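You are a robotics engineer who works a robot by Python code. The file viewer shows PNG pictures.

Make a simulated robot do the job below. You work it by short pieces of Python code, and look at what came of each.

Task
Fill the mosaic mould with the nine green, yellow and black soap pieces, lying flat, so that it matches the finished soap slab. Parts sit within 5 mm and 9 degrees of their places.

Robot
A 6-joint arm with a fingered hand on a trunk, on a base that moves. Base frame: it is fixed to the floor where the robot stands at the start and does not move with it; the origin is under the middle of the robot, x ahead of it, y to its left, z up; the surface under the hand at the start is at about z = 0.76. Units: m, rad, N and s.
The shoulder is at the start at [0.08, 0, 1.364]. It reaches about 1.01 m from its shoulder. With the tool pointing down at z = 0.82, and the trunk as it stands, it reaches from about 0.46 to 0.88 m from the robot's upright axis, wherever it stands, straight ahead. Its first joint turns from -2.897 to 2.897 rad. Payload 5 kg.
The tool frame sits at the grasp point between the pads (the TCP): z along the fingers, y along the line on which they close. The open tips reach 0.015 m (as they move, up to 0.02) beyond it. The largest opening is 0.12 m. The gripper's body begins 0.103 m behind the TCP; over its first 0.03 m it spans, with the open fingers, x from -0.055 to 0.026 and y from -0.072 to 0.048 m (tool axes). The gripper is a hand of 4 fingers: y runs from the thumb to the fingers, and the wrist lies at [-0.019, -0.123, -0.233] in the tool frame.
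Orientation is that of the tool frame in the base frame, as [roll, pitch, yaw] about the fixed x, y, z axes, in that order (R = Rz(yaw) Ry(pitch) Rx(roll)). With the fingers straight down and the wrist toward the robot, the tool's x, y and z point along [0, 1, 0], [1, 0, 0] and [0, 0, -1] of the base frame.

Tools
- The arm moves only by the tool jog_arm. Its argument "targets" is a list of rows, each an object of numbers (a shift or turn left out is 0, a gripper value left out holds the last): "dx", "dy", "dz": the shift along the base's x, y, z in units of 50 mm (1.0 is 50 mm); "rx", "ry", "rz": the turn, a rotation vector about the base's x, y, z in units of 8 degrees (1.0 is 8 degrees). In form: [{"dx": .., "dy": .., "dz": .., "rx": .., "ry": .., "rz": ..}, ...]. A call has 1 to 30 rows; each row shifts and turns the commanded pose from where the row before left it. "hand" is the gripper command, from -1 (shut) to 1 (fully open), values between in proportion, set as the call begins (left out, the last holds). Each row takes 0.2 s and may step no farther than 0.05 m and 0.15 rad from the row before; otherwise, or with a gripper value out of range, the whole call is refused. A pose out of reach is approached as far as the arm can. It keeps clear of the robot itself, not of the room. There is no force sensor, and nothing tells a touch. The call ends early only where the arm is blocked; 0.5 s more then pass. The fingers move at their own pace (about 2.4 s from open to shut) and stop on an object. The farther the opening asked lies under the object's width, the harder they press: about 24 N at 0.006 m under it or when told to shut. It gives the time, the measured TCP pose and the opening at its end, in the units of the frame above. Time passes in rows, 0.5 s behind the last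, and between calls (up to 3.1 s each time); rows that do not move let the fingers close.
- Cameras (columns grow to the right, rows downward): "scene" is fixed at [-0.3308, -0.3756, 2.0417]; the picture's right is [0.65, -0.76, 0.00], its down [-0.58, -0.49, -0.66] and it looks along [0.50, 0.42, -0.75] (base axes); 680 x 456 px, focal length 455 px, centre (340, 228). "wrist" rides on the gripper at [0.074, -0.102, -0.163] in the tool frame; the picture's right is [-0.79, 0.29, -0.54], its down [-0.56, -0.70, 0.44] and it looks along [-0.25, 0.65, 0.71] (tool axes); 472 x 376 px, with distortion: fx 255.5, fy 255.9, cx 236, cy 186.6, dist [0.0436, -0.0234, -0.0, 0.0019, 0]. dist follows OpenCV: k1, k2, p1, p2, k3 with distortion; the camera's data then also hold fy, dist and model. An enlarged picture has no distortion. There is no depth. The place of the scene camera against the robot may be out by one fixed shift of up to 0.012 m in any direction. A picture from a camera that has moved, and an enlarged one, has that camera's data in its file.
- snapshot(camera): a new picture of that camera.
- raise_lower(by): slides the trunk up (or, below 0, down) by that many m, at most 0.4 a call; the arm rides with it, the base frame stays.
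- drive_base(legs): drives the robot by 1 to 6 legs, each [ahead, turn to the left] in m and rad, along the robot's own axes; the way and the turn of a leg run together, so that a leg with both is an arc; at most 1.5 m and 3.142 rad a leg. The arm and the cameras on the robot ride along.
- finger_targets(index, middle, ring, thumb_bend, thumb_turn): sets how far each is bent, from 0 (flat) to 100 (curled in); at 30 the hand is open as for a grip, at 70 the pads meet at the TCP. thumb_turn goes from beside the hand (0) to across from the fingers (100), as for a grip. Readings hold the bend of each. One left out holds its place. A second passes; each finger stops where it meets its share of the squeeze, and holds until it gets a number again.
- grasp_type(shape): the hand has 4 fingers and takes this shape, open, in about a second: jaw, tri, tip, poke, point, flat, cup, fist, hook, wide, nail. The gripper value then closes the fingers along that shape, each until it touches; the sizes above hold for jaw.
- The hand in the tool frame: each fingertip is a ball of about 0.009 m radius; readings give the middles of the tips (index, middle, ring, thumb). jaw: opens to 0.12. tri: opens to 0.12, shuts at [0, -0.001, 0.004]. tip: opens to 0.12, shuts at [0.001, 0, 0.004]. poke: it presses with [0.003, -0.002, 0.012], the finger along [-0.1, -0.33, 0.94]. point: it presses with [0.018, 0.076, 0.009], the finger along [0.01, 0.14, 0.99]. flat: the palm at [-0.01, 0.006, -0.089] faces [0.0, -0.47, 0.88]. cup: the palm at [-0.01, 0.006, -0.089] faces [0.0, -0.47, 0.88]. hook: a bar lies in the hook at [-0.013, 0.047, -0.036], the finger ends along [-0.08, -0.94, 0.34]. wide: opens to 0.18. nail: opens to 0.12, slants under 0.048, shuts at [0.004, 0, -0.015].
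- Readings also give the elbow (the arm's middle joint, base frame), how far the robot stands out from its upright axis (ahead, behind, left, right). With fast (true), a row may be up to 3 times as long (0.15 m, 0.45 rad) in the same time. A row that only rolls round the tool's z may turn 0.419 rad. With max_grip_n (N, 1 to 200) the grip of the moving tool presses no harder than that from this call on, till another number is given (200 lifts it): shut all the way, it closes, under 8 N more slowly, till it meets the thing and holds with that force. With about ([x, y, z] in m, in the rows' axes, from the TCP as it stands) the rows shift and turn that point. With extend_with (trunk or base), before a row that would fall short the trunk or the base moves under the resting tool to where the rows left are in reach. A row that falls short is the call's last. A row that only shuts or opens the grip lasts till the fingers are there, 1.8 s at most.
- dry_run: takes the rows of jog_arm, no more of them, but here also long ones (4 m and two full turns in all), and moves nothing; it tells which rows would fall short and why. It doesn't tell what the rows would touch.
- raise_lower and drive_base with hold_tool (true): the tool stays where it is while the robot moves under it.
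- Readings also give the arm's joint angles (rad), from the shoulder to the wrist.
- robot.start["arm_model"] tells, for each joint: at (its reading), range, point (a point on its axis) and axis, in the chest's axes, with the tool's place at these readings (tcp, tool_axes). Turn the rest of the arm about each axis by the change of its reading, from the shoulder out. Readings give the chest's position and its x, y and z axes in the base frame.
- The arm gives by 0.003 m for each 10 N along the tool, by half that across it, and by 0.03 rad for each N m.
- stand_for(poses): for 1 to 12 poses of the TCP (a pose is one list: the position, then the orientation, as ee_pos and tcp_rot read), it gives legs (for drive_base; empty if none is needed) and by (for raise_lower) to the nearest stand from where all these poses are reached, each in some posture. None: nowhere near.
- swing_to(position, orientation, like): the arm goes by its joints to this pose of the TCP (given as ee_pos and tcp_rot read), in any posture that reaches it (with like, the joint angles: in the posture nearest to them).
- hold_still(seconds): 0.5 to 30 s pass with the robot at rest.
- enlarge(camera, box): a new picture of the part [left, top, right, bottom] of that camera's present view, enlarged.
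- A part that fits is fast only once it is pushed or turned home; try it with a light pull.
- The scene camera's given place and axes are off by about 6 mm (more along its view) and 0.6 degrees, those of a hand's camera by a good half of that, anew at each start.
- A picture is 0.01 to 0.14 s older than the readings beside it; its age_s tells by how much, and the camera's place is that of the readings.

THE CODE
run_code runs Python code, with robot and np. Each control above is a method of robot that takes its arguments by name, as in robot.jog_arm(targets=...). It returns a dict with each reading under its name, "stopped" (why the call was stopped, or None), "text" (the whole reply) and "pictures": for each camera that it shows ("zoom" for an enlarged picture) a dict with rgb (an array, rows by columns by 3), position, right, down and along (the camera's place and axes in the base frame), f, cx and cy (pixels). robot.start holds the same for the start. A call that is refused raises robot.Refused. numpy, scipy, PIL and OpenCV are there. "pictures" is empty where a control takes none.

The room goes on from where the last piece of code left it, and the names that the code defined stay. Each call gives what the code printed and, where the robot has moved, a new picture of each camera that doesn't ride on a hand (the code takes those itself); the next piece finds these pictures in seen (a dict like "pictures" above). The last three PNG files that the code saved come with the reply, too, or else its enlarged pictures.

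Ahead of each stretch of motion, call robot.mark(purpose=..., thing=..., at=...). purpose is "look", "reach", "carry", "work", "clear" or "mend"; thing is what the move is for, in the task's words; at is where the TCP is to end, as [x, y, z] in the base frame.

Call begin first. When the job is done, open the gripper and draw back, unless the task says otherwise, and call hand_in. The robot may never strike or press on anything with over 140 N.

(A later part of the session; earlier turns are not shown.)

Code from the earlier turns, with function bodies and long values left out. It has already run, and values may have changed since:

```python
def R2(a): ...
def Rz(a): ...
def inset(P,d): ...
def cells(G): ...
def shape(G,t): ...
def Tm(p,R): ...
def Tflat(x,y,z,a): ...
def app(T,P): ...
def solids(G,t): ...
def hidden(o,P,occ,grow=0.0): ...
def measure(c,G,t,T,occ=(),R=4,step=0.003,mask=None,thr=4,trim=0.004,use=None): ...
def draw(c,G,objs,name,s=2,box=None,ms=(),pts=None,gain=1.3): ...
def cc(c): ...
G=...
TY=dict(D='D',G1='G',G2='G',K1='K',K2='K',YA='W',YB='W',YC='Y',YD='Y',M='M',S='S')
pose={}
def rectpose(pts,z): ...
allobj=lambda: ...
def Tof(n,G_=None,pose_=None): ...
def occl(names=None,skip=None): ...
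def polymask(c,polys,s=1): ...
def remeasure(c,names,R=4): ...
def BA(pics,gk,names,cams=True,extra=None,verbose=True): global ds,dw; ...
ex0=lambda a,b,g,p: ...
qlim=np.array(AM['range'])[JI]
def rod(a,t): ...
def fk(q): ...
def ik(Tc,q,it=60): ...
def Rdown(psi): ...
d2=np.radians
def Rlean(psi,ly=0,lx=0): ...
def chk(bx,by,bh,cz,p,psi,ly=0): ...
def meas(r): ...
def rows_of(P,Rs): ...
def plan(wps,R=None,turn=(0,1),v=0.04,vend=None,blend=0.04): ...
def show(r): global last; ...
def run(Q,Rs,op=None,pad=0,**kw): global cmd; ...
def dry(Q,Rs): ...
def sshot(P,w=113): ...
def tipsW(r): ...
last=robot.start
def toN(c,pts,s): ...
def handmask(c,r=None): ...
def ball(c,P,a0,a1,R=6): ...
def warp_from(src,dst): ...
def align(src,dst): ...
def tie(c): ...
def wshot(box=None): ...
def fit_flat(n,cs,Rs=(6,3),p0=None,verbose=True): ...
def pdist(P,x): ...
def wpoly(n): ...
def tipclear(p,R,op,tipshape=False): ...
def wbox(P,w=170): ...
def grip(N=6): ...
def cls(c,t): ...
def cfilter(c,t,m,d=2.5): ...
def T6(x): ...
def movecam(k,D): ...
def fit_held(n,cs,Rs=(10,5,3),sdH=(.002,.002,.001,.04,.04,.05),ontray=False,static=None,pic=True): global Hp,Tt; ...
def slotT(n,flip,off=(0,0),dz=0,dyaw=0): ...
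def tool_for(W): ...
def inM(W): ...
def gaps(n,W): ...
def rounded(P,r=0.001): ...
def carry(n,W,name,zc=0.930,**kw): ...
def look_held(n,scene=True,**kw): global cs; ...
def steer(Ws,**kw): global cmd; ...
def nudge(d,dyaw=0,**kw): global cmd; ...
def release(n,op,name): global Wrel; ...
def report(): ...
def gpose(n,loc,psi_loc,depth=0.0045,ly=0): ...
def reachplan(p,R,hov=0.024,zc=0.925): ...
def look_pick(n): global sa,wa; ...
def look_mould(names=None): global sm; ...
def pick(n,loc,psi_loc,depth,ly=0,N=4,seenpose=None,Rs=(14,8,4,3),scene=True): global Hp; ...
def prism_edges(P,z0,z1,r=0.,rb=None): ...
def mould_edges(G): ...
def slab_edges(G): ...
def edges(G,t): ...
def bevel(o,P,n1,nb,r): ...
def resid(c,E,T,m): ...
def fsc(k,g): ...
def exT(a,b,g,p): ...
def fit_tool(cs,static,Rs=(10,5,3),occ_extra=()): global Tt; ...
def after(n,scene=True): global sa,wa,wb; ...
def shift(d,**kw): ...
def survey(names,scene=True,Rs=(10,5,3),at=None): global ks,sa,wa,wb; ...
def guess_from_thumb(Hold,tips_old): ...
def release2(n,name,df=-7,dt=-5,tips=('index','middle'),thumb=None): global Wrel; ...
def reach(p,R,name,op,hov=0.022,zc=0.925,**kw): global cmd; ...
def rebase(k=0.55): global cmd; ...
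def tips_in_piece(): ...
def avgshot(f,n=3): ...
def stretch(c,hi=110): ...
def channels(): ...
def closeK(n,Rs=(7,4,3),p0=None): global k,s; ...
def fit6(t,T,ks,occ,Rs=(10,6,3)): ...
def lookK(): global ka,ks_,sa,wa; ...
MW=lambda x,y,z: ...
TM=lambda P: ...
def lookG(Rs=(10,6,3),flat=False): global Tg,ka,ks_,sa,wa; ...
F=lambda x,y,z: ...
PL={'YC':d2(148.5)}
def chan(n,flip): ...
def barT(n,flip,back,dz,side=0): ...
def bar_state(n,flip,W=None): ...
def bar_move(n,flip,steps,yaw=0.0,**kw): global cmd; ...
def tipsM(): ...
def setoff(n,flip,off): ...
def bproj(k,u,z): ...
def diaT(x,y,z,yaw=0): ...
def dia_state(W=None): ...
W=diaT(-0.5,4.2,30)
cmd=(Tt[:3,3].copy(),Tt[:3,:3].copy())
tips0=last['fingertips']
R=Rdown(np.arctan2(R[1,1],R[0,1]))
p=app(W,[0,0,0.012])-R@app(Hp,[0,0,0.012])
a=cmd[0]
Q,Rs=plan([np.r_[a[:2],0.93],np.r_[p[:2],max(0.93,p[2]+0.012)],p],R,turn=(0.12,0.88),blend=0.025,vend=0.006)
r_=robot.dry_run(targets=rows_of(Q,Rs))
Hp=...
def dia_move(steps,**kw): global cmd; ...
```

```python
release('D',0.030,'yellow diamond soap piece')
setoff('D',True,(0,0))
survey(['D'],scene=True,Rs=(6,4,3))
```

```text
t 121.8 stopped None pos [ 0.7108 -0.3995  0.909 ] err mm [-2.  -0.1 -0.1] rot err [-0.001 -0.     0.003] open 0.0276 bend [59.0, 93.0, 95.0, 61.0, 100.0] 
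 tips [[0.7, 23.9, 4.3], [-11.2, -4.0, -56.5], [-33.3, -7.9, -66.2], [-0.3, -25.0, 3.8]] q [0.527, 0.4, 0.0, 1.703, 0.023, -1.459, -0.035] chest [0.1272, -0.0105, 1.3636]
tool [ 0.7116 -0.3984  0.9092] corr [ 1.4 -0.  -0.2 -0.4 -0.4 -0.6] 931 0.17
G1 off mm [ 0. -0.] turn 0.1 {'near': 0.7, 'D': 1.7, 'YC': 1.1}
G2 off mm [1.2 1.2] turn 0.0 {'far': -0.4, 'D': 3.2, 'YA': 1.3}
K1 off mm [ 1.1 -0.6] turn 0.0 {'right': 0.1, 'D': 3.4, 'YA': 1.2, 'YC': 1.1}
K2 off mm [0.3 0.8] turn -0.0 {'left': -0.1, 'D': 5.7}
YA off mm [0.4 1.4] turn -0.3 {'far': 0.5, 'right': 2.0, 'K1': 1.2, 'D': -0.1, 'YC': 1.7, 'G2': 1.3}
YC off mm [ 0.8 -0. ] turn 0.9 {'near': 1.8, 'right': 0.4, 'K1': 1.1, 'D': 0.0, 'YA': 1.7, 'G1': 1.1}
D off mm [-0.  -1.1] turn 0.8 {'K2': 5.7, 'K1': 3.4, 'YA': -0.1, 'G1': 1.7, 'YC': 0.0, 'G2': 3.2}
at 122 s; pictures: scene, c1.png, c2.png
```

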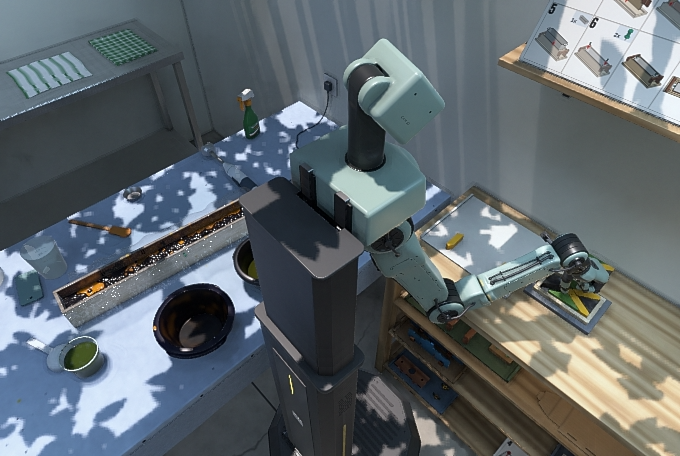

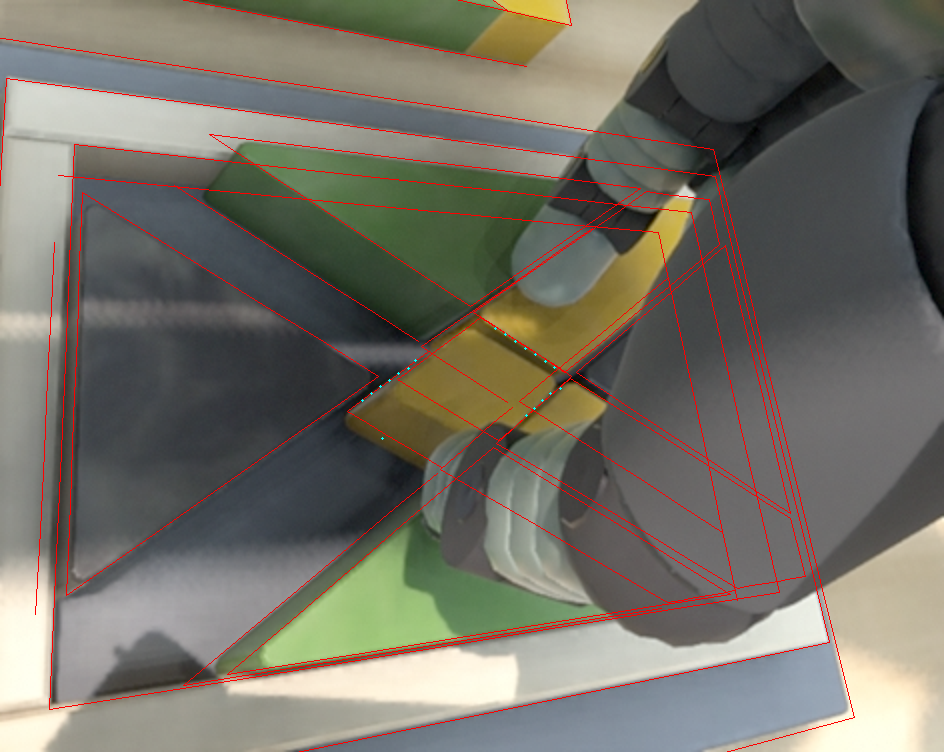

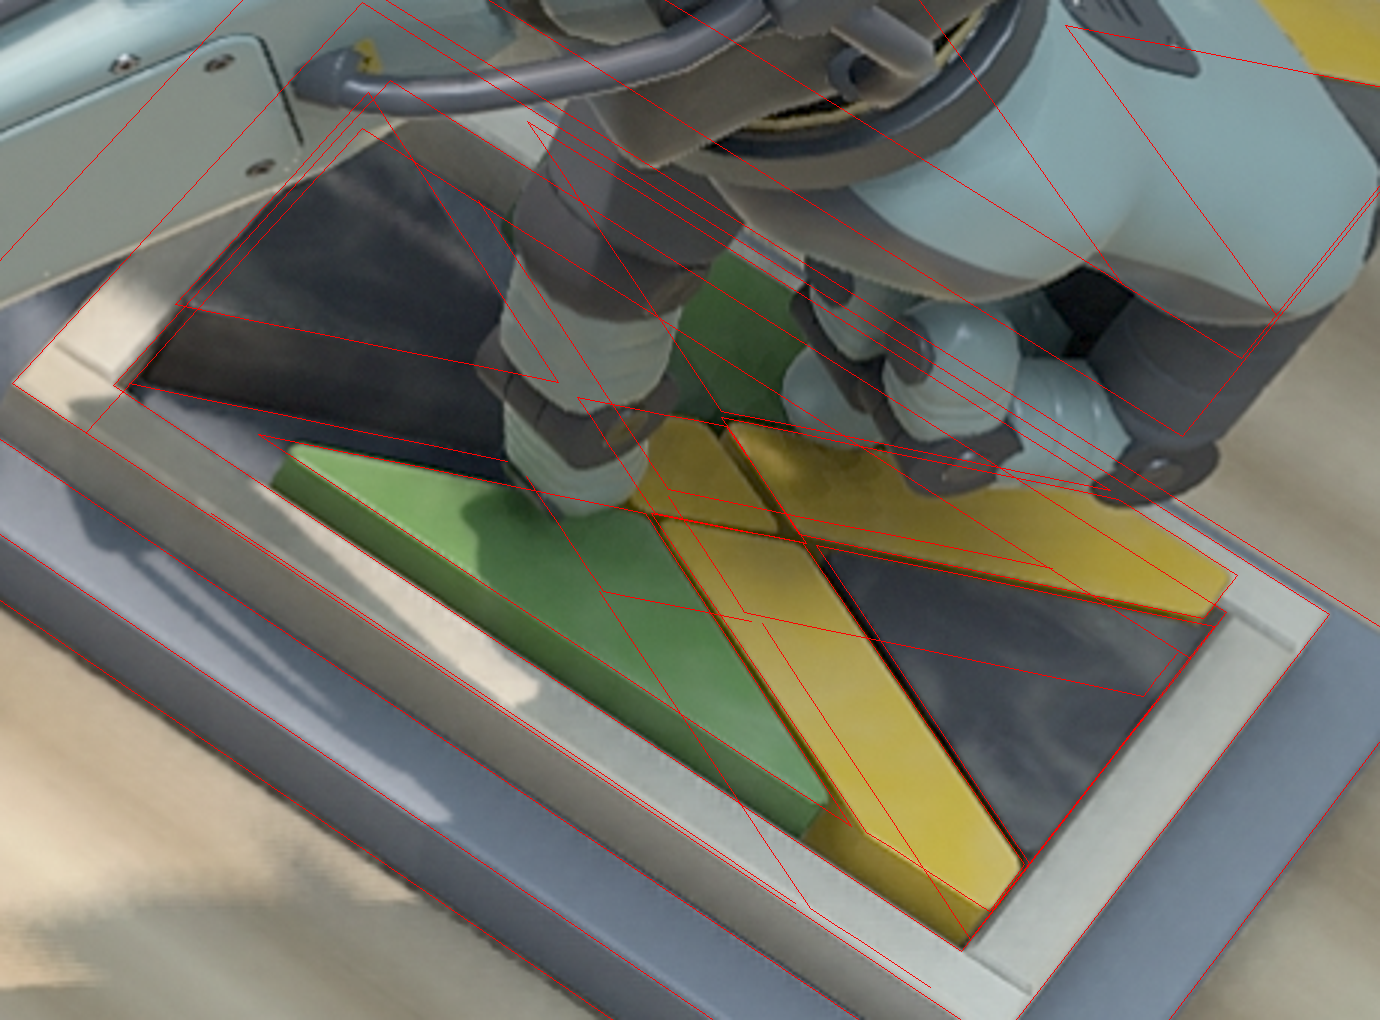

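```python
PL['YB']=d2(31.5); PL['YD']=d2(-31.5)
pB,RB=gpose('YB',(0,0),PL['YB'],depth=0.0025); pY,RY=gpose('YD',(0,0),PL['YD'],depth=0.0025)
tg={'YB pick':(pB,pose['YB'][2]+PL['YB']),'YB hover':(pB+[0,0,0.05],pose['YB'][2]+PL['YB']),'YB place':(MW(-24.8,40.4,45),d2(25.6)),'YD pick':(pY,pose['YD'][2]+PL['YD']),'YD hover':(pY+[0,0,0.05],pose['YD'][2]+PL['YD']),'YD place':(MW(24.8,40.4,45),d2(-37.4))}
for dz in (0,0.04,0.07,0.10,0.13,0.16):
    print(dz,{k:tuple(np.round(chk(0.1273,-0.0105,-0.152,1.3637+dz,p_,ps_),2).tolist()) for k,(p_,ps_) in tg.items()})
print(qlim)
cmd=(Tt[:3,3].copy(),Tt[:3,:3].copy()); a=cmd[0]
Q,Rs=plan([np.r_[a[:2],0.938],np.r_[pB[:2],0.925],pB+[0,0,0.024],pB],RB,turn=(0.12,0.85),blend=0.02,vend=0.008); print(len(Q),robot.dry_run(targets=rows_of(Q,Rs))['text'])
```

```text
0 {'YB pick': (-0.05, 0.99), 'YB hover': (-0.14, 1.0), 'YB place': (0.25, 1.03), 'YD pick': (-0.12, 1.01), 'YD hover': (-0.21, 1.02), 'YD place': (0.55, 1.01)}
0.04 {'YB pick': (0.04, 1.03), 'YB hover': (-0.06, 1.04), 'YB place': (0.33, 1.06), 'YD pick': (-0.04, 1.05), 'YD hover': (-0.14, 1.05), 'YD place': (0.65, 1.04)}
0.07 {'YB pick': (0.1, 1.06), 'YB hover': (-0.01, 1.06), 'YB place': (0.4, 1.09), 'YD pick': (0.02, 1.07), 'YD hover': (-0.08, 1.08), 'YD place': (0.73, 1.07)}
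0.1 {'YB pick': (0.16, 1.08), 'YB hover': (0.06, 1.09), 'YB place': (0.46, 1.12), 'YD pick': (0.09, 1.1), 'YD hover': (-0.02, 1.11), 'YD place': (0.81, 1.09)}
0.13 {'YB pick': (0.23, 1.11), 'YB hover': (0.12, 1.12), 'YB place': (0.53, 1.15), 'YD pick': (0.16, 1.13), 'YD hover': (0.05, 1.13), 'YD place': (0.9, 1.12)}
0.16 {'YB pick': (0.3, 1.14), 'YB hover': (0.19, 1.14), 'YB place': (0.61, 1.18), 'YD pick': (0.24, 1.16), 'YD hover': (0.11, 1.16), 'YD place': (0.89, 1.15)}
[[-2.8623  2.8623]
 [-1.1519  2.1642]
 [ 0.0349  2.5656]
 [-2.8623  2.8623]
 [-2.0071  2.0071]
 [-3.002   3.002 ]]
22 would fall short: row 16, 17, 18, 19 (row 16: joint 5 at its end (1 is at the shoulder); short by 0.01 m and 0.07 rad; the last pose is in reach with the trunk moved by 0.05 m; with extend_with the robot looks for a place from which the rows are in reach)
fingertips at the last pose, as now bent (base frame): [[0.674, 0.0, 0.879], [0.684, -0.029, 0.941], [0.706, -0.034, 0.95], [0.672, -0.049, 0.88]]
at 122 s; pictures: scene
```

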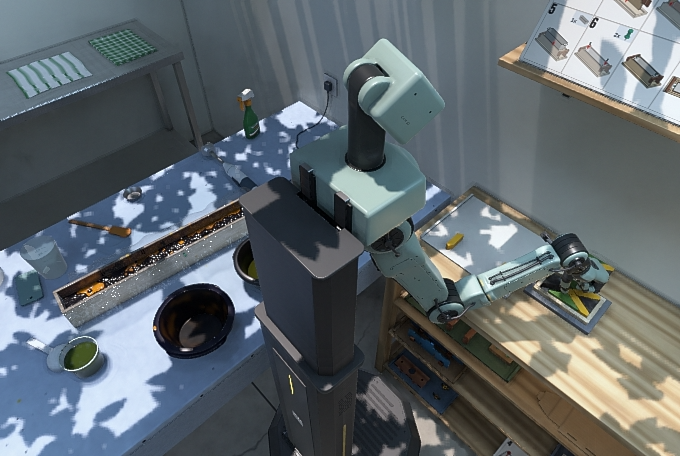

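```python
robot.mark(purpose='clear',thing='yellow diamond soap piece',at=(Tt[:3,3]+[0,0,0.15]).tolist())
r_=robot.raise_lower(by=0.15); cmd=(Tt[:3,3]+[0,0,0.15],Tt[:3,:3].copy()); show(r_)
robot.mark(purpose='reach',thing='yellow soap piece',at=pB.tolist())
show(robot.grasp_type(shape='tri')); rebase(); a=cmd[0]
Q,Rs=plan([np.r_[pB[:2]+(a[:2]-pB[:2])*0.12,0.935],pB+[0,0,0.025]],RB,turn=(0.0,0.88),blend=0.03,vend=0.008)
r_=robot.dry_run(targets=rows_of(Q,Rs)); print(len(Q),r_['text'][:300])
if 'every row is in reach' in r_['text']:
    run(Q,Rs,op=0.036,max_grip_n=200); sp=look_pick('YB')
    sm=sshot(app(Tof('M'),[0,0,0.01])); draw(cc(sm),G,[(TY[n],Tof(n)) for n in ['M','D']],'c3.png',s=3,box=(120,60,580,400),gain=1.5)
```

```text
t 124.2 stopped None pos [ 0.7109 -0.3985  1.0589] err mm [-0.7 -0.1 -0.3] rot err [ 0.001  0.    -0.001] open 0.0276 bend [59.0, 93.0, 95.0, 61.0, 100.0] 
 tips [[0.7, 23.9, 4.3], [-10.3, -5.1, -57.0], [-33.3, -7.9, -66.2], [-0.3, -25.0, 3.8]] q [0.527, 0.403, 0.0, 1.703, 0.023, -1.461, -0.035] chest [0.1281, -0.0102, 1.5119]
t 125.1 stopped None pos [ 0.7107 -0.3984  1.0594] err mm [-0.9  0.   0.2] rot err [ 0.001  0.    -0.001] open 0.1119 bend [31.0, 33.0, 95.0, 33.0, 98.0] 
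 tips [[10.1, 65.6, 5.1], [-12.2, 64.7, 4.8], [-33.3, -7.9, -66.2], [-0.1, -68.7, 3.1]] q [0.527, 0.403, 0.0, 1.705, 0.023, -1.463, -0.035] chest [0.1277, -0.01, 1.512]
19 every row is in reach
fingertips at the last pose, as now bent (base frame): [[0.669, 0.043, 0.903], [0.692, 0.04, 0.903], [0.707, -0.035, 0.974], [0.669, -0.093, 0.906]]
t 129.7 stopped None pos [ 0.6749 -0.0268  0.9085] err mm [ 0.4 -3.4  0.6] rot err [-0.     0.004  0.   ] open 0.0349 bend [58.0, 58.0, 95.0, 58.0, 100.0] 
 tips [[10.9, 26.2, 4.5], [-12.5, 27.1, 5.1], [-33.4, -8.0, -64.2], [-0.3, -27.8, 4.1]] q [0.108, 0.291, 0.0, 1.414, 0.649, -1.792, -1.637] chest [0.1277, -0.01, 1.512]
YB [ 0.6738 -0.0247] 54.43 [51] med 0.05
 seen by wrist, off [-0.7 -0.5] 0.2
at 130 s; pictures: scene, c1.png, c2.png, c3.png
```

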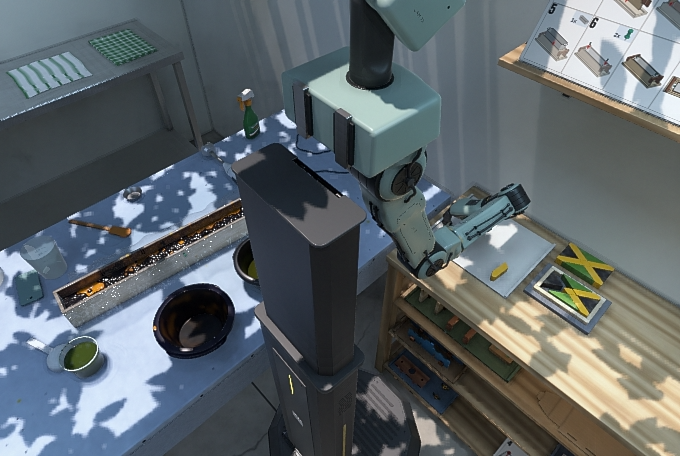

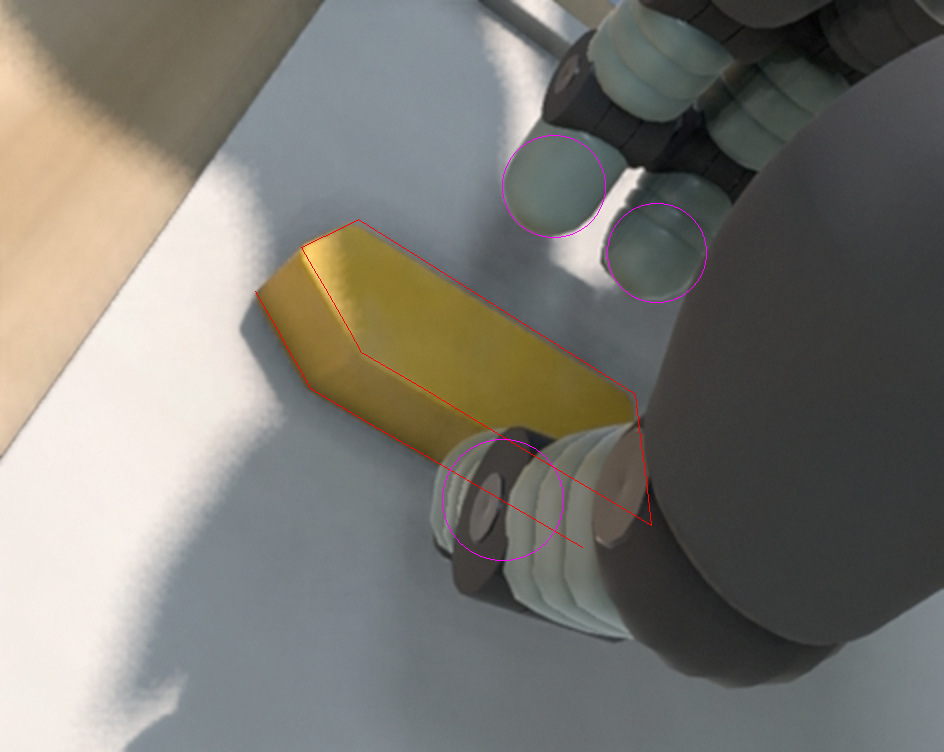

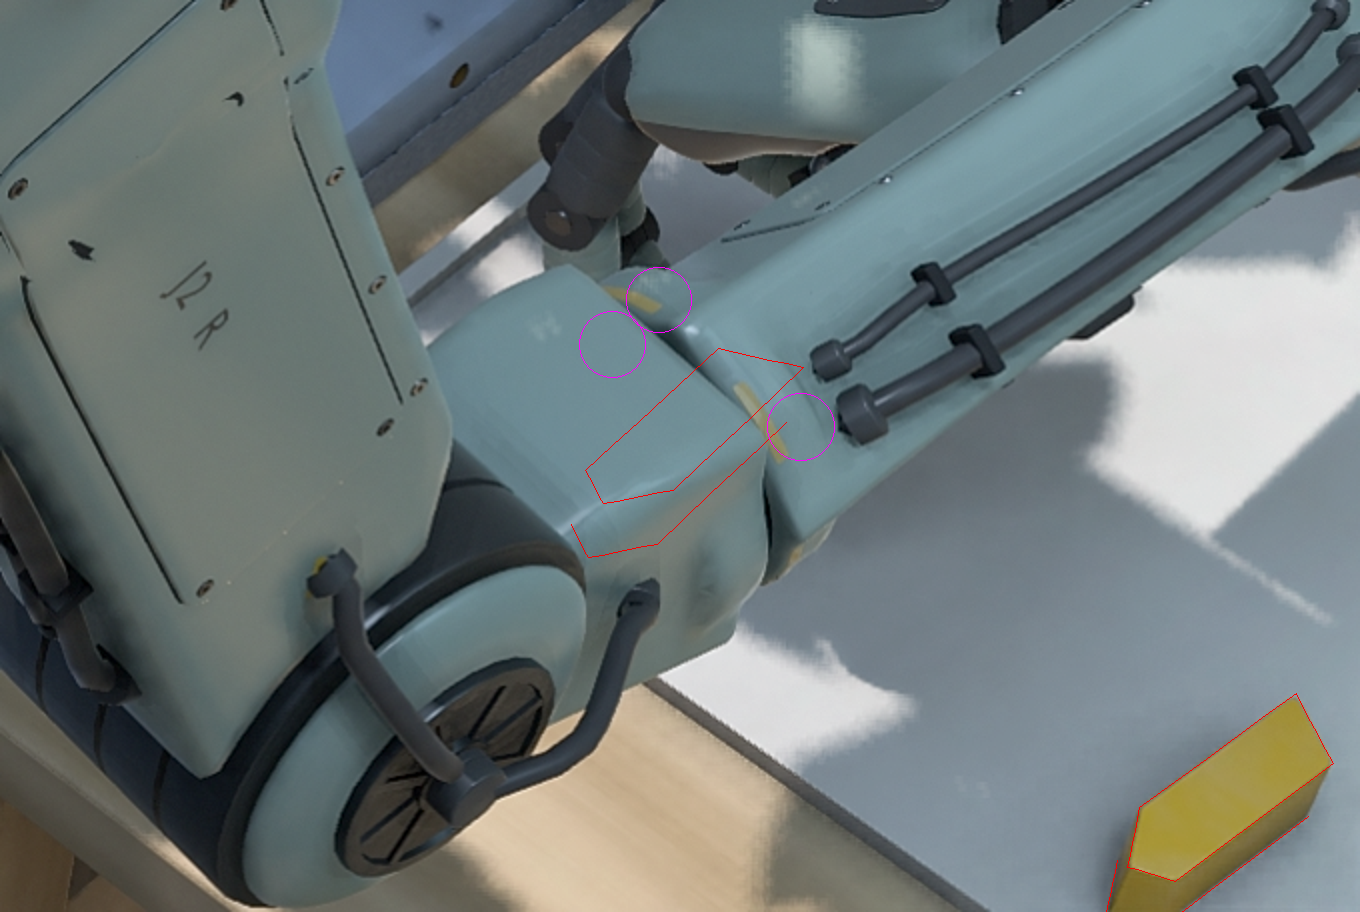

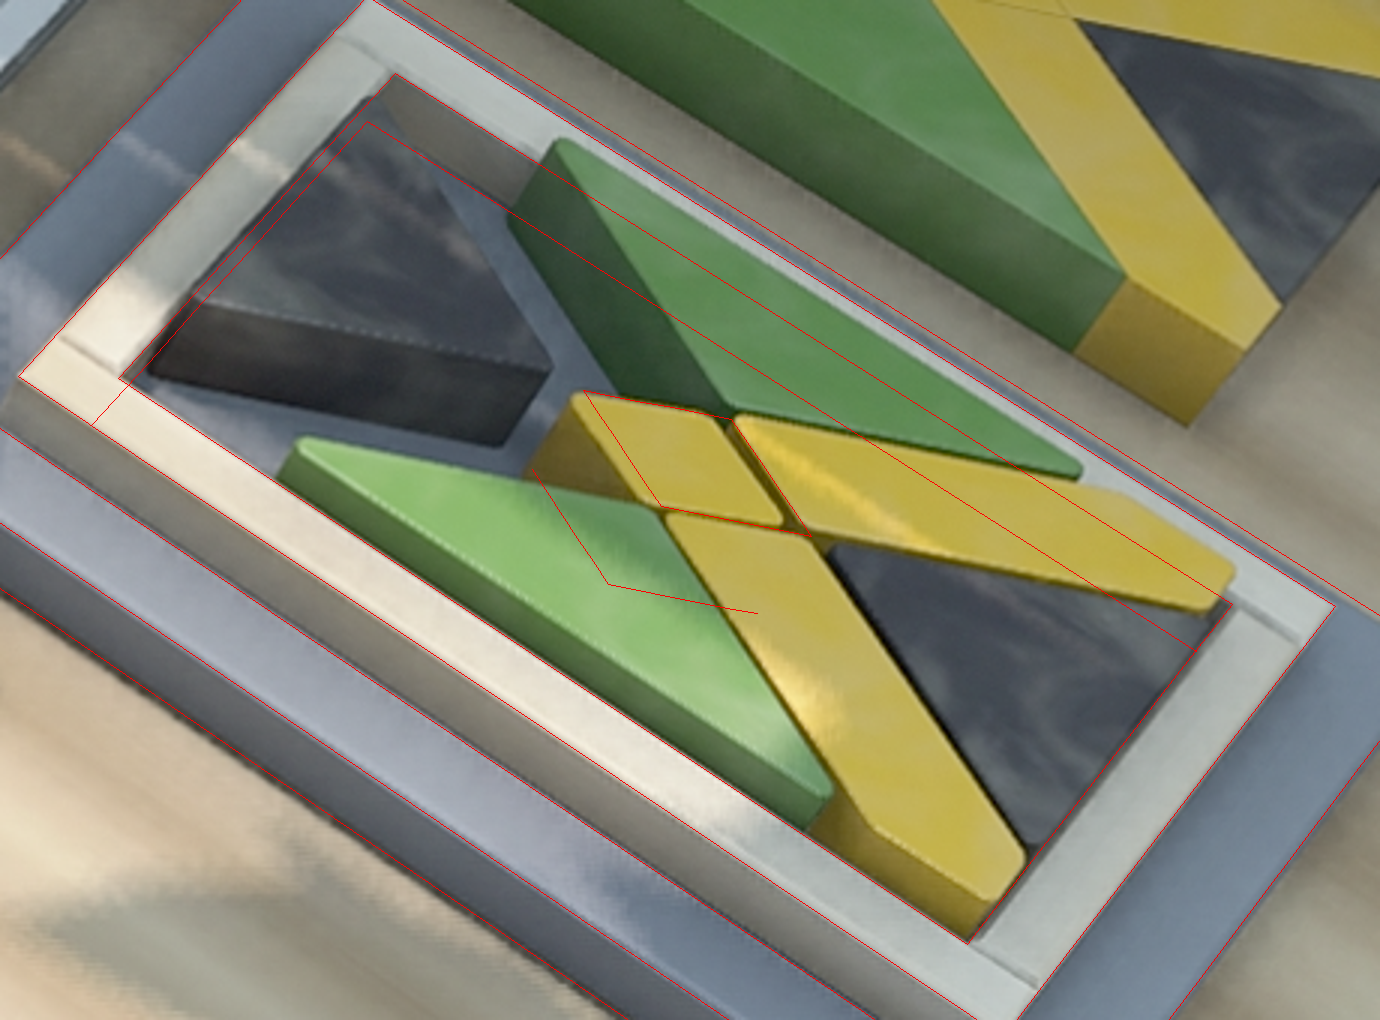

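```python
setoff('D',True,(-0.9,0.6)); ms_=fit_flat('D',[sm],Rs=(2.5,2)); report()
draw(cc(sm),G,[(TY[n],Tof(n)) for n in ['D','YA','YC']],'c3.png',s=6,box=(260,160,440,270),gain=1.5,ms=ms_)
pick('YB',(0,0),PL['YB'],depth=0.0026,N=3,seenpose=sp,Rs=(10,6,3),scene=False); tips_in_piece()
```

```text
D [ 0.7122 -0.3963] 177.22 [28] med 0.12
G1 off mm [ 0. -0.] turn 0.1 {'near': 0.7, 'D': 0.5, 'YC': 1.1}
G2 off mm [1.2 1.2] turn 0.0 {'far': -0.4, 'D': 4.2, 'YA': 1.3}
K1 off mm [ 1.1 -0.6] turn 0.0 {'right': 0.1, 'YA': 1.2, 'YC': 1.1}
K2 off mm [0.3 0.8] turn -0.0 {'left': -0.1, 'D': 3.5}
YA off mm [0.4 1.4] turn -0.3 {'far': 0.5, 'right': 2.0, 'K1': 1.2, 'D': 1.9, 'YC': 1.7, 'G2': 1.3}
YC off mm [ 0.8 -0. ] turn 0.9 {'near': 1.8, 'right': 0.4, 'K1': 1.1, 'D': 0.4, 'YA': 1.7, 'G1': 1.1}
D off mm [-1.3  1.8] turn 3.1 {'K2': 3.5, 'YA': 1.9, 'G1': 0.5, 'YC': 0.4, 'G2': 4.2}
t 130.8 stopped None pos [ 0.6749 -0.0231  0.885 ] err mm [1.1 0.8 2.2] rot err [-0.     0.004 -0.003] open 0.0349 bend [58.0, 58.0, 95.0, 58.0, 100.0] 
 tips [[10.9, 26.2, 4.5], [-12.5, 27.1, 5.1], [-33.4, -8.0, -64.2], [-0.3, -27.8, 4.1]] q [0.103, 0.288, 0.0, 1.353, 0.641, -1.738, -1.674] chest [0.1278, -0.0099, 1.512]
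t 132.3 stopped None pos [ 0.6748 -0.0232  0.8847] err mm [1.  0.7 1.9] rot err [-0.     0.004 -0.003] open 0.017 bend [65.0, 64.0, 98.0, 64.0, 100.0] 
 tips [[11.4, 17.2, 5.0], [-11.4, 18.5, 4.9], [-32.7, -8.3, -70.6], [0.3, -18.3, 4.1]] q [0.103, 0.288, 0.0, 1.351, 0.641, -1.737, -1.674] chest [0.1277, -0.0099, 1.512]
tool corr [-0.  0.  0. -0.  0. -0.] in-hand change mm [3.  0.2 0.4] deg [ 0.6 -0.2  1. ] sd [0.62 0.3  0.75] [1.2  0.79 1.06] [(42, 0.1), (0, 0)]
 piece [ 0.6752 -0.0235  0.8581] rpy [ 0.6 -0.2 55.4]
 gaps ({'near': -69.8, 'left': -305.4}, 'low', np.float64(-9.2)) in mould frame [-76.4 369.   -8.9]
tips on piece [[9.2, 19.2, 21.4], [21.8, 0.2, 21.6], [-15.8, -8.3, 22.7]]
at 132 s; pictures: scene, c3.png, c1.png
```

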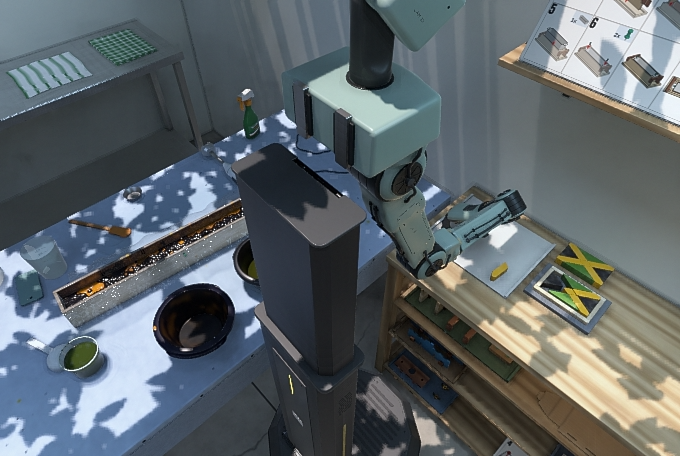

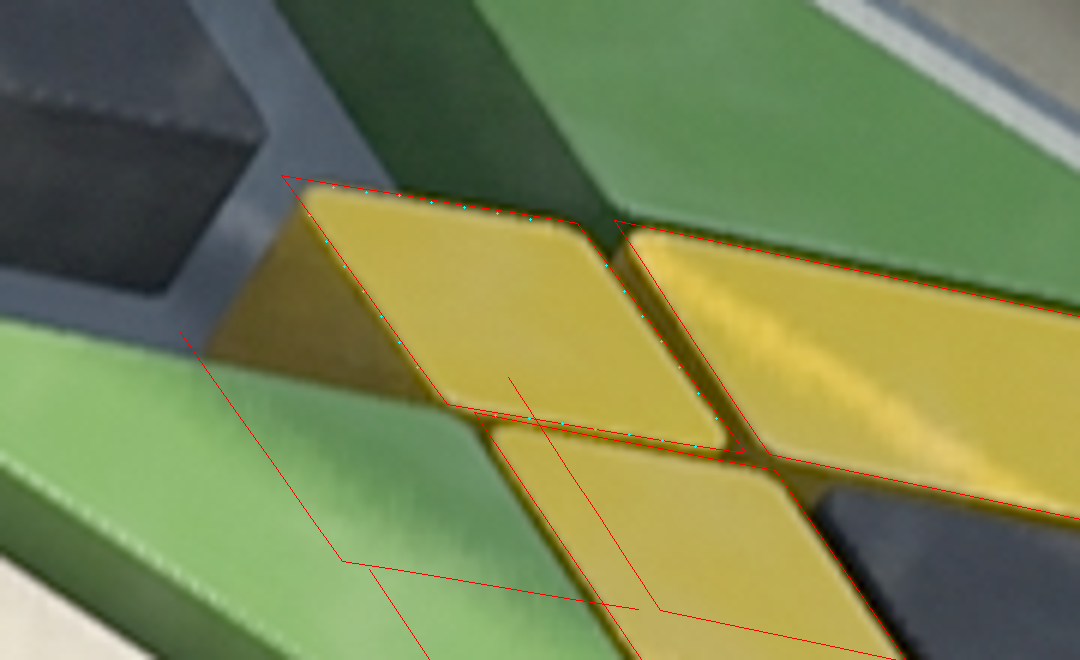

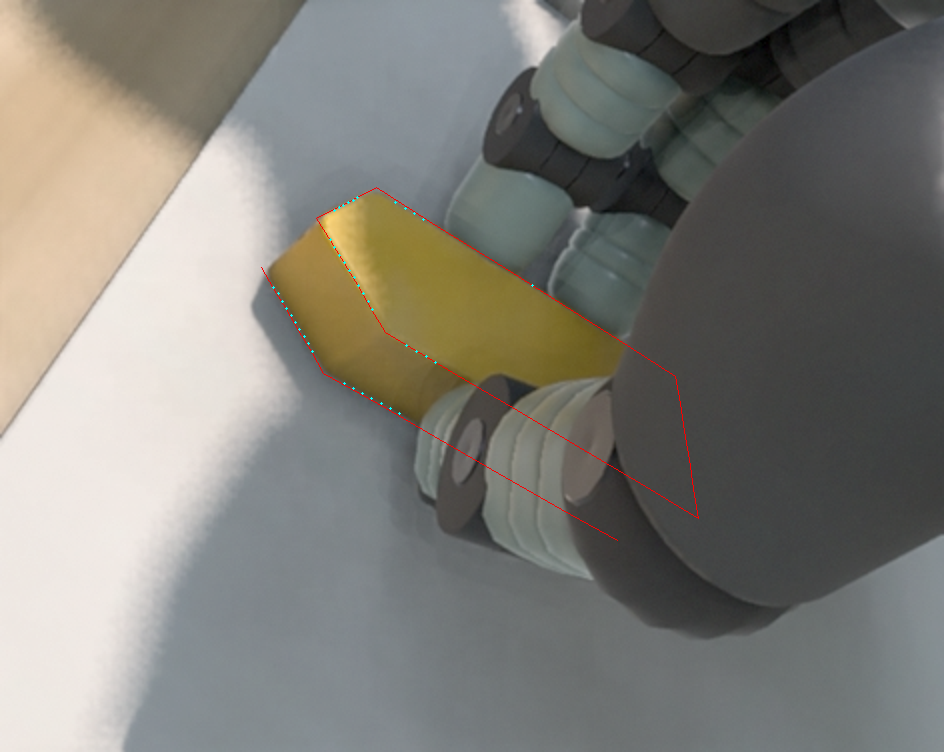

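```python
W=barT('YB',False,-2.5,30); p,R=tool_for(W)
robot.mark(purpose='carry',thing='yellow soap piece',at=(p-[0,0,0.012]).tolist()); tips0=last['fingertips']
cmd=(Tt[:3,3].copy(),Tt[:3,:3].copy()); run([cmd[0]+[0,0,0.004],cmd[0]+[0,0,0.012]],[cmd[1]]*2)
Hp=guess_from_thumb(Hp,tips0); look_held('YB',scene=False,Rs=(8,4,3)); tips_in_piece()
```

```text
t 133.0 stopped None pos [ 0.6739 -0.0235  0.8956] err mm [-0.9 -0.3 -1.1] rot err [-0. -0.  0.] open 0.017 bend [65.0, 64.0, 98.0, 64.0, 100.0] 
 tips [[11.4, 17.2, 5.0], [-11.4, 18.5, 4.9], [-32.4, -6.9, -70.5], [0.1, -20.9, 3.9]] q [0.105, 0.286, 0.0, 1.388, 0.644, -1.765, -1.655] chest [0.1277, -0.0099, 1.512]
tool corr [ 0.  0.  0.  0. -0. -0.] in-hand change mm [2.  1.3 0.3] deg [0.3 0.1 0.3] sd [0.61 0.31 0.95] [1.64 0.81 1.09] [(43, 0.08), (0, 0)]
 piece [ 0.674  -0.024   0.8693] rpy [ 0.9 -0.1 55.7]
 gaps ({'near': -70.9, 'left': -304.9}, 'low', np.float64(1.7)) in mould frame [-77.5 368.3   2.3]
tips on piece [[9.5, 19.2, 21.0], [22.1, 0.1, 21.3], [-17.8, -9.7, 22.6]]
at 133 s; pictures: scene, c1.png
```

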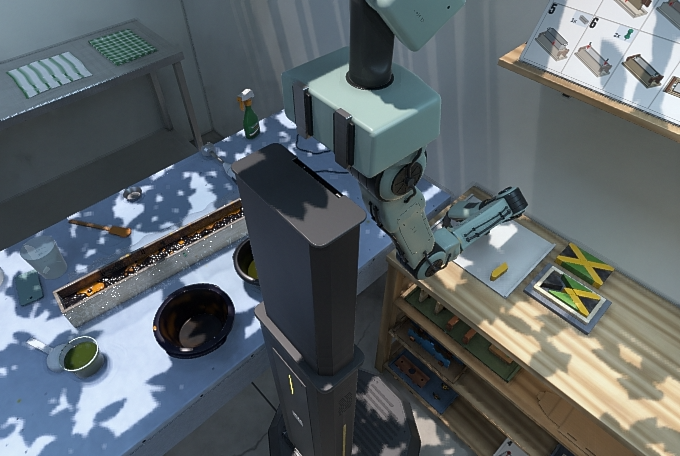

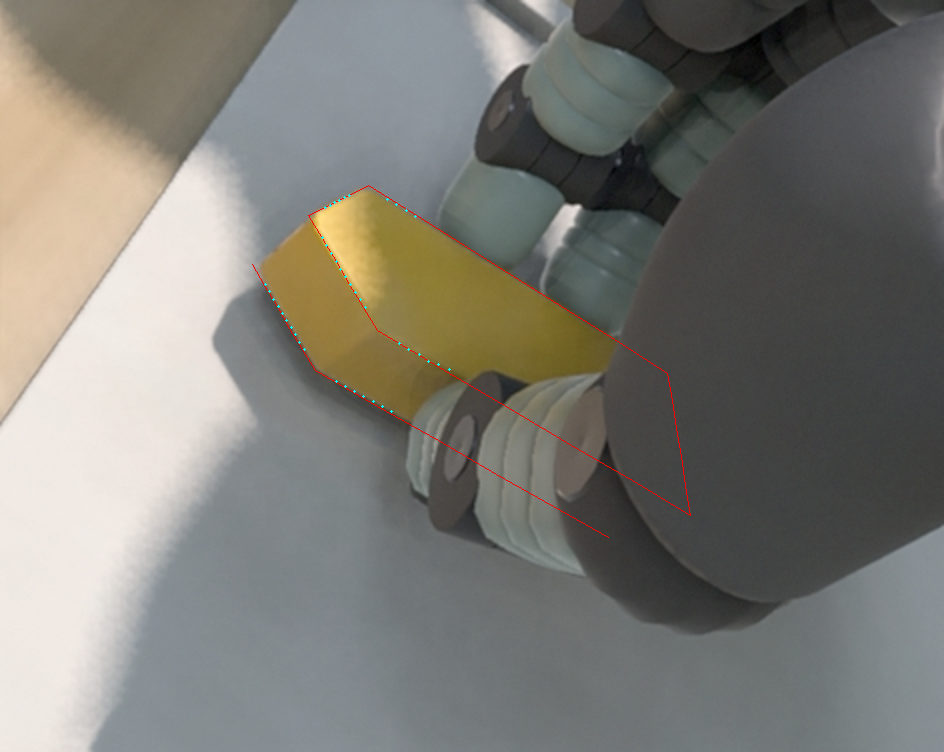

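```python
W=barT('YB',False,-3.8,30); print(gaps('YB',W)); p,R=tool_for(W); R=Rdown(np.arctan2(R[1,1],R[0,1])); p=app(W,[0,0,0.006])-R@app(Hp,[0,0,0.006])
cmd=(Tt[:3,3].copy(),Tt[:3,:3].copy()); a=cmd[0]
Q,Rs=plan([np.r_[a[:2]+(p[:2]-a[:2])*0.06,0.925],np.r_[p[:2],max(0.93,p[2]+0.012)],p],R,turn=(0.05,0.85),blend=0.025,vend=0.006)
r_=robot.dry_run(targets=rows_of(Q,Rs)); print(len(Q),r_['text'][:200])
if 'every row is in reach' in r_['text']:
    run(Q,Rs,pad=1)
    look_held('YB',scene=False); bar_state('YB',False); tips_in_piece(); print(tipsM())
    c_=sshot(app(Tof('M'),[0,0,0.03])); draw(cc(c_),G,[('W',Tt@Hp)],'c2.png',s=2,gain=1.5)
```

```text
({'near': -1.0, 'left': -2.7, 'K2': 1.3, 'D': 1.3, 'G1': 1.3}, 'low', np.float64(30.0))
13 every row is in reach
fingertips at the last pose, as now bent (base frame): [[0.702, -0.333, 0.918], [0.712, -0.353, 0.918], [0.698, -0.383, 0.994], [0.673, -0.359, 0.919]]
t 135.9 stopped None pos [ 0.6911 -0.3501  0.9228] err mm [-0.7  1.5 -0.5] rot err [-0.003  0.    -0.002] open 0.0168 bend [64.0, 65.0, 99.0, 64.0, 100.0] 
 tips [[11.4, 17.2, 5.0], [-10.8, 16.6, 4.2], [-33.0, -7.3, -72.4], [1.7, -20.2, 4.0]] q [0.653, 0.435, 0.0, 1.236, 0.604, -1.447, -1.236] chest [0.1278, -0.0099, 1.512]
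tool corr [-0.5  0.   0.3  0.2 -0.2 -0.6] in-hand change mm [-0.3  0.4  0.1] deg [ 0.1 -0.6 -1. ] sd [0.65 0.32 0.95] [1.71 0.84 1.18] [(40, 0.14), (195, 0.41)]
 piece [ 0.6909 -0.3506  0.8963] rpy [ 0.6 -0.9 -7. ]
 gaps ({'near': -1.3, 'left': -4.4, 'K2': 0.7, 'D': 2.7, 'G1': 0.7}, 'low', np.float64(29.0)) in mould frame [-27.2  45.2  29.3]
 bar: back -5.3 side(+ to black) 0.1 z 29.3 yaw -1.1  top leans outward -0.1, to black -1.1 deg
tips on piece [[9.5, 19.0, 20.8], [20.5, -0.3, 21.8], [-17.4, -8.6, 22.6]]
[[-17.6  63.8  50.5]
 [ -7.   44.2  51.4]
 [-45.1  36.6  51.6]]
at 136 s; pictures: scene, c1.png, c2.png
```

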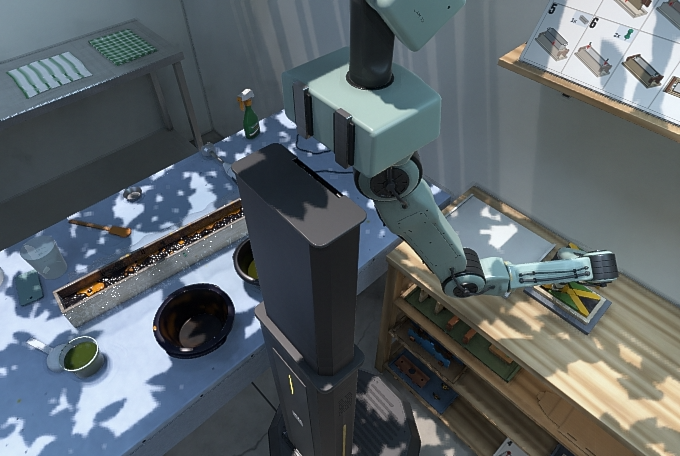

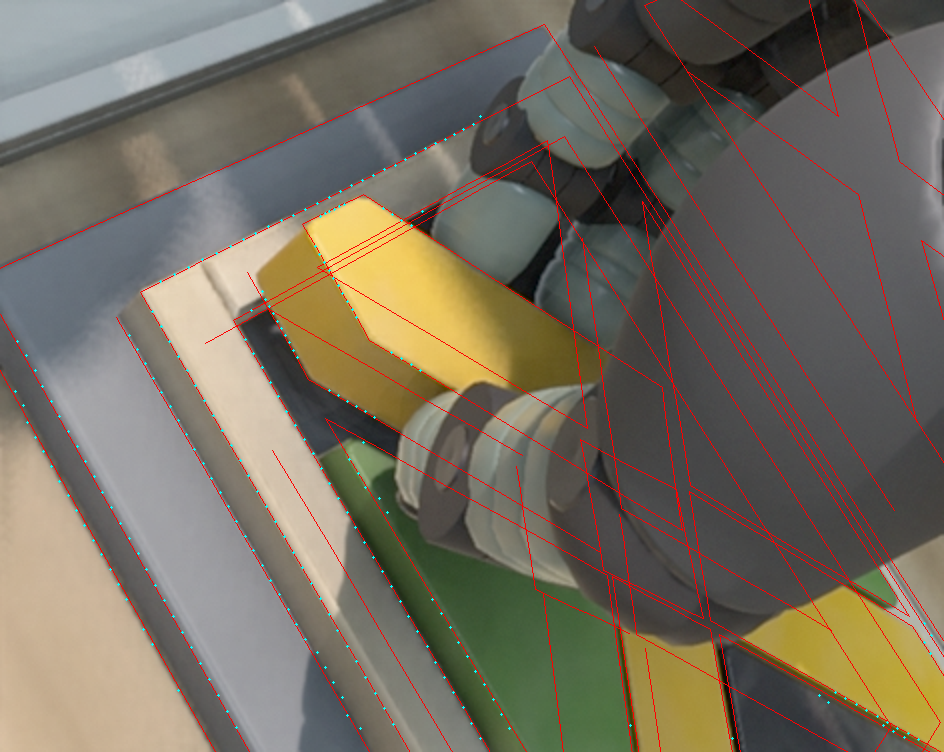

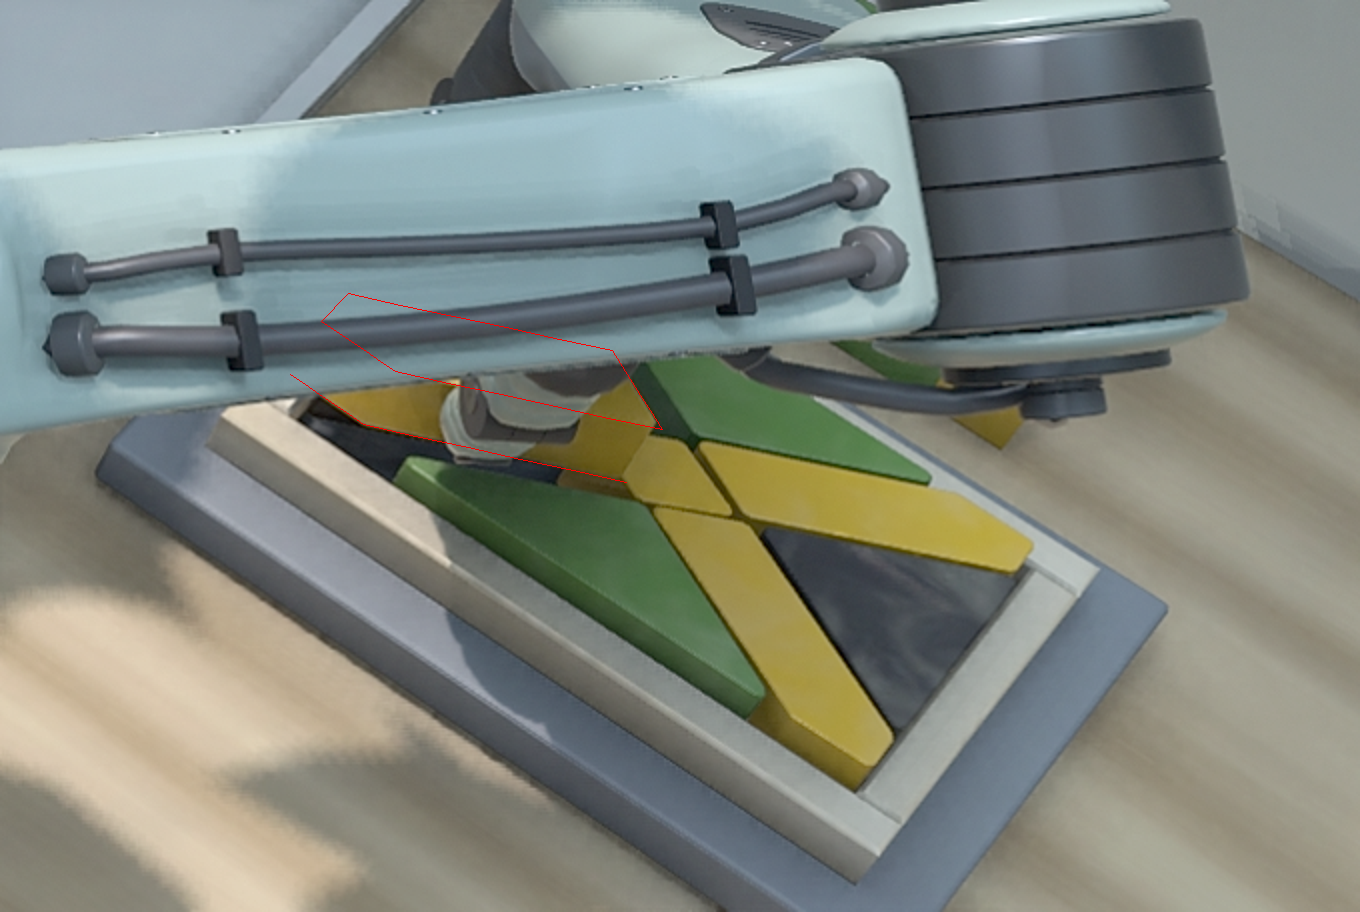

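```python
bar_move('YB',False,[(-4.5,0,26.0),(-4.2,0,22.3),(-3.8,0,18.8)],pad=1)
look_held('YB',scene=False,sdH=(0.0008,0.0008,0.0008,0.015,0.015,0.015)); bar_state('YB',False); print(tipsM())
c_=sshot(app(Tof('M'),[0,0,0.03])); draw(cc(c_),G,[('W',Tt@Hp),('D',Tof('D'))],'c2.png',s=4,box=(100,130,440,330),gain=1.5)
```

```text
t 136.8 stopped None pos [ 0.6933 -0.3518  0.9114] err mm [ 1.5  0.2 -0.6] rot err [-0.004 -0.001 -0.001] open 0.0168 bend [65.0, 65.0, 99.0, 65.0, 100.0] 
 tips [[11.4, 17.2, 5.0], [-10.8, 16.6, 4.2], [-33.0, -7.3, -72.4], [1.7, -20.2, 4.0]] q [0.654, 0.447, 0.0, 1.187, 0.611, -1.426, -1.274] chest [0.1279, -0.0101, 1.512]
tool corr [-0.1 -0.3  0.3 -0.  -0.2 -0.2] in-hand change mm [-0.1 -0.1 -0. ] deg [ 0.  -0.2  0.1] sd [0.46 0.3  0.71] [0.81 0.65 0.74] [(34, 0.16), (181, 0.25)]
 piece [ 0.6926 -0.3523  0.8848] rpy [ 0.4 -1.1 -5.8]
 gaps ({'near': 0.2, 'left': -2.5, 'K2': 0.4, 'D': 0.2, 'G1': 2.3}, 'low', np.float64(17.6)) in mould frame [-25.3  43.6  17.8]
 bar: back -3.0 side(+ to black) 0.9 z 17.8 yaw 0.1  top leans outward 0.2, to black -1.2 deg
[[-16.1  62.6  39. ]
 [ -5.1  43.3  40. ]
 [-43.1  35.   40.2]]
at 137 s; pictures: scene, c1.png, c2.png
```

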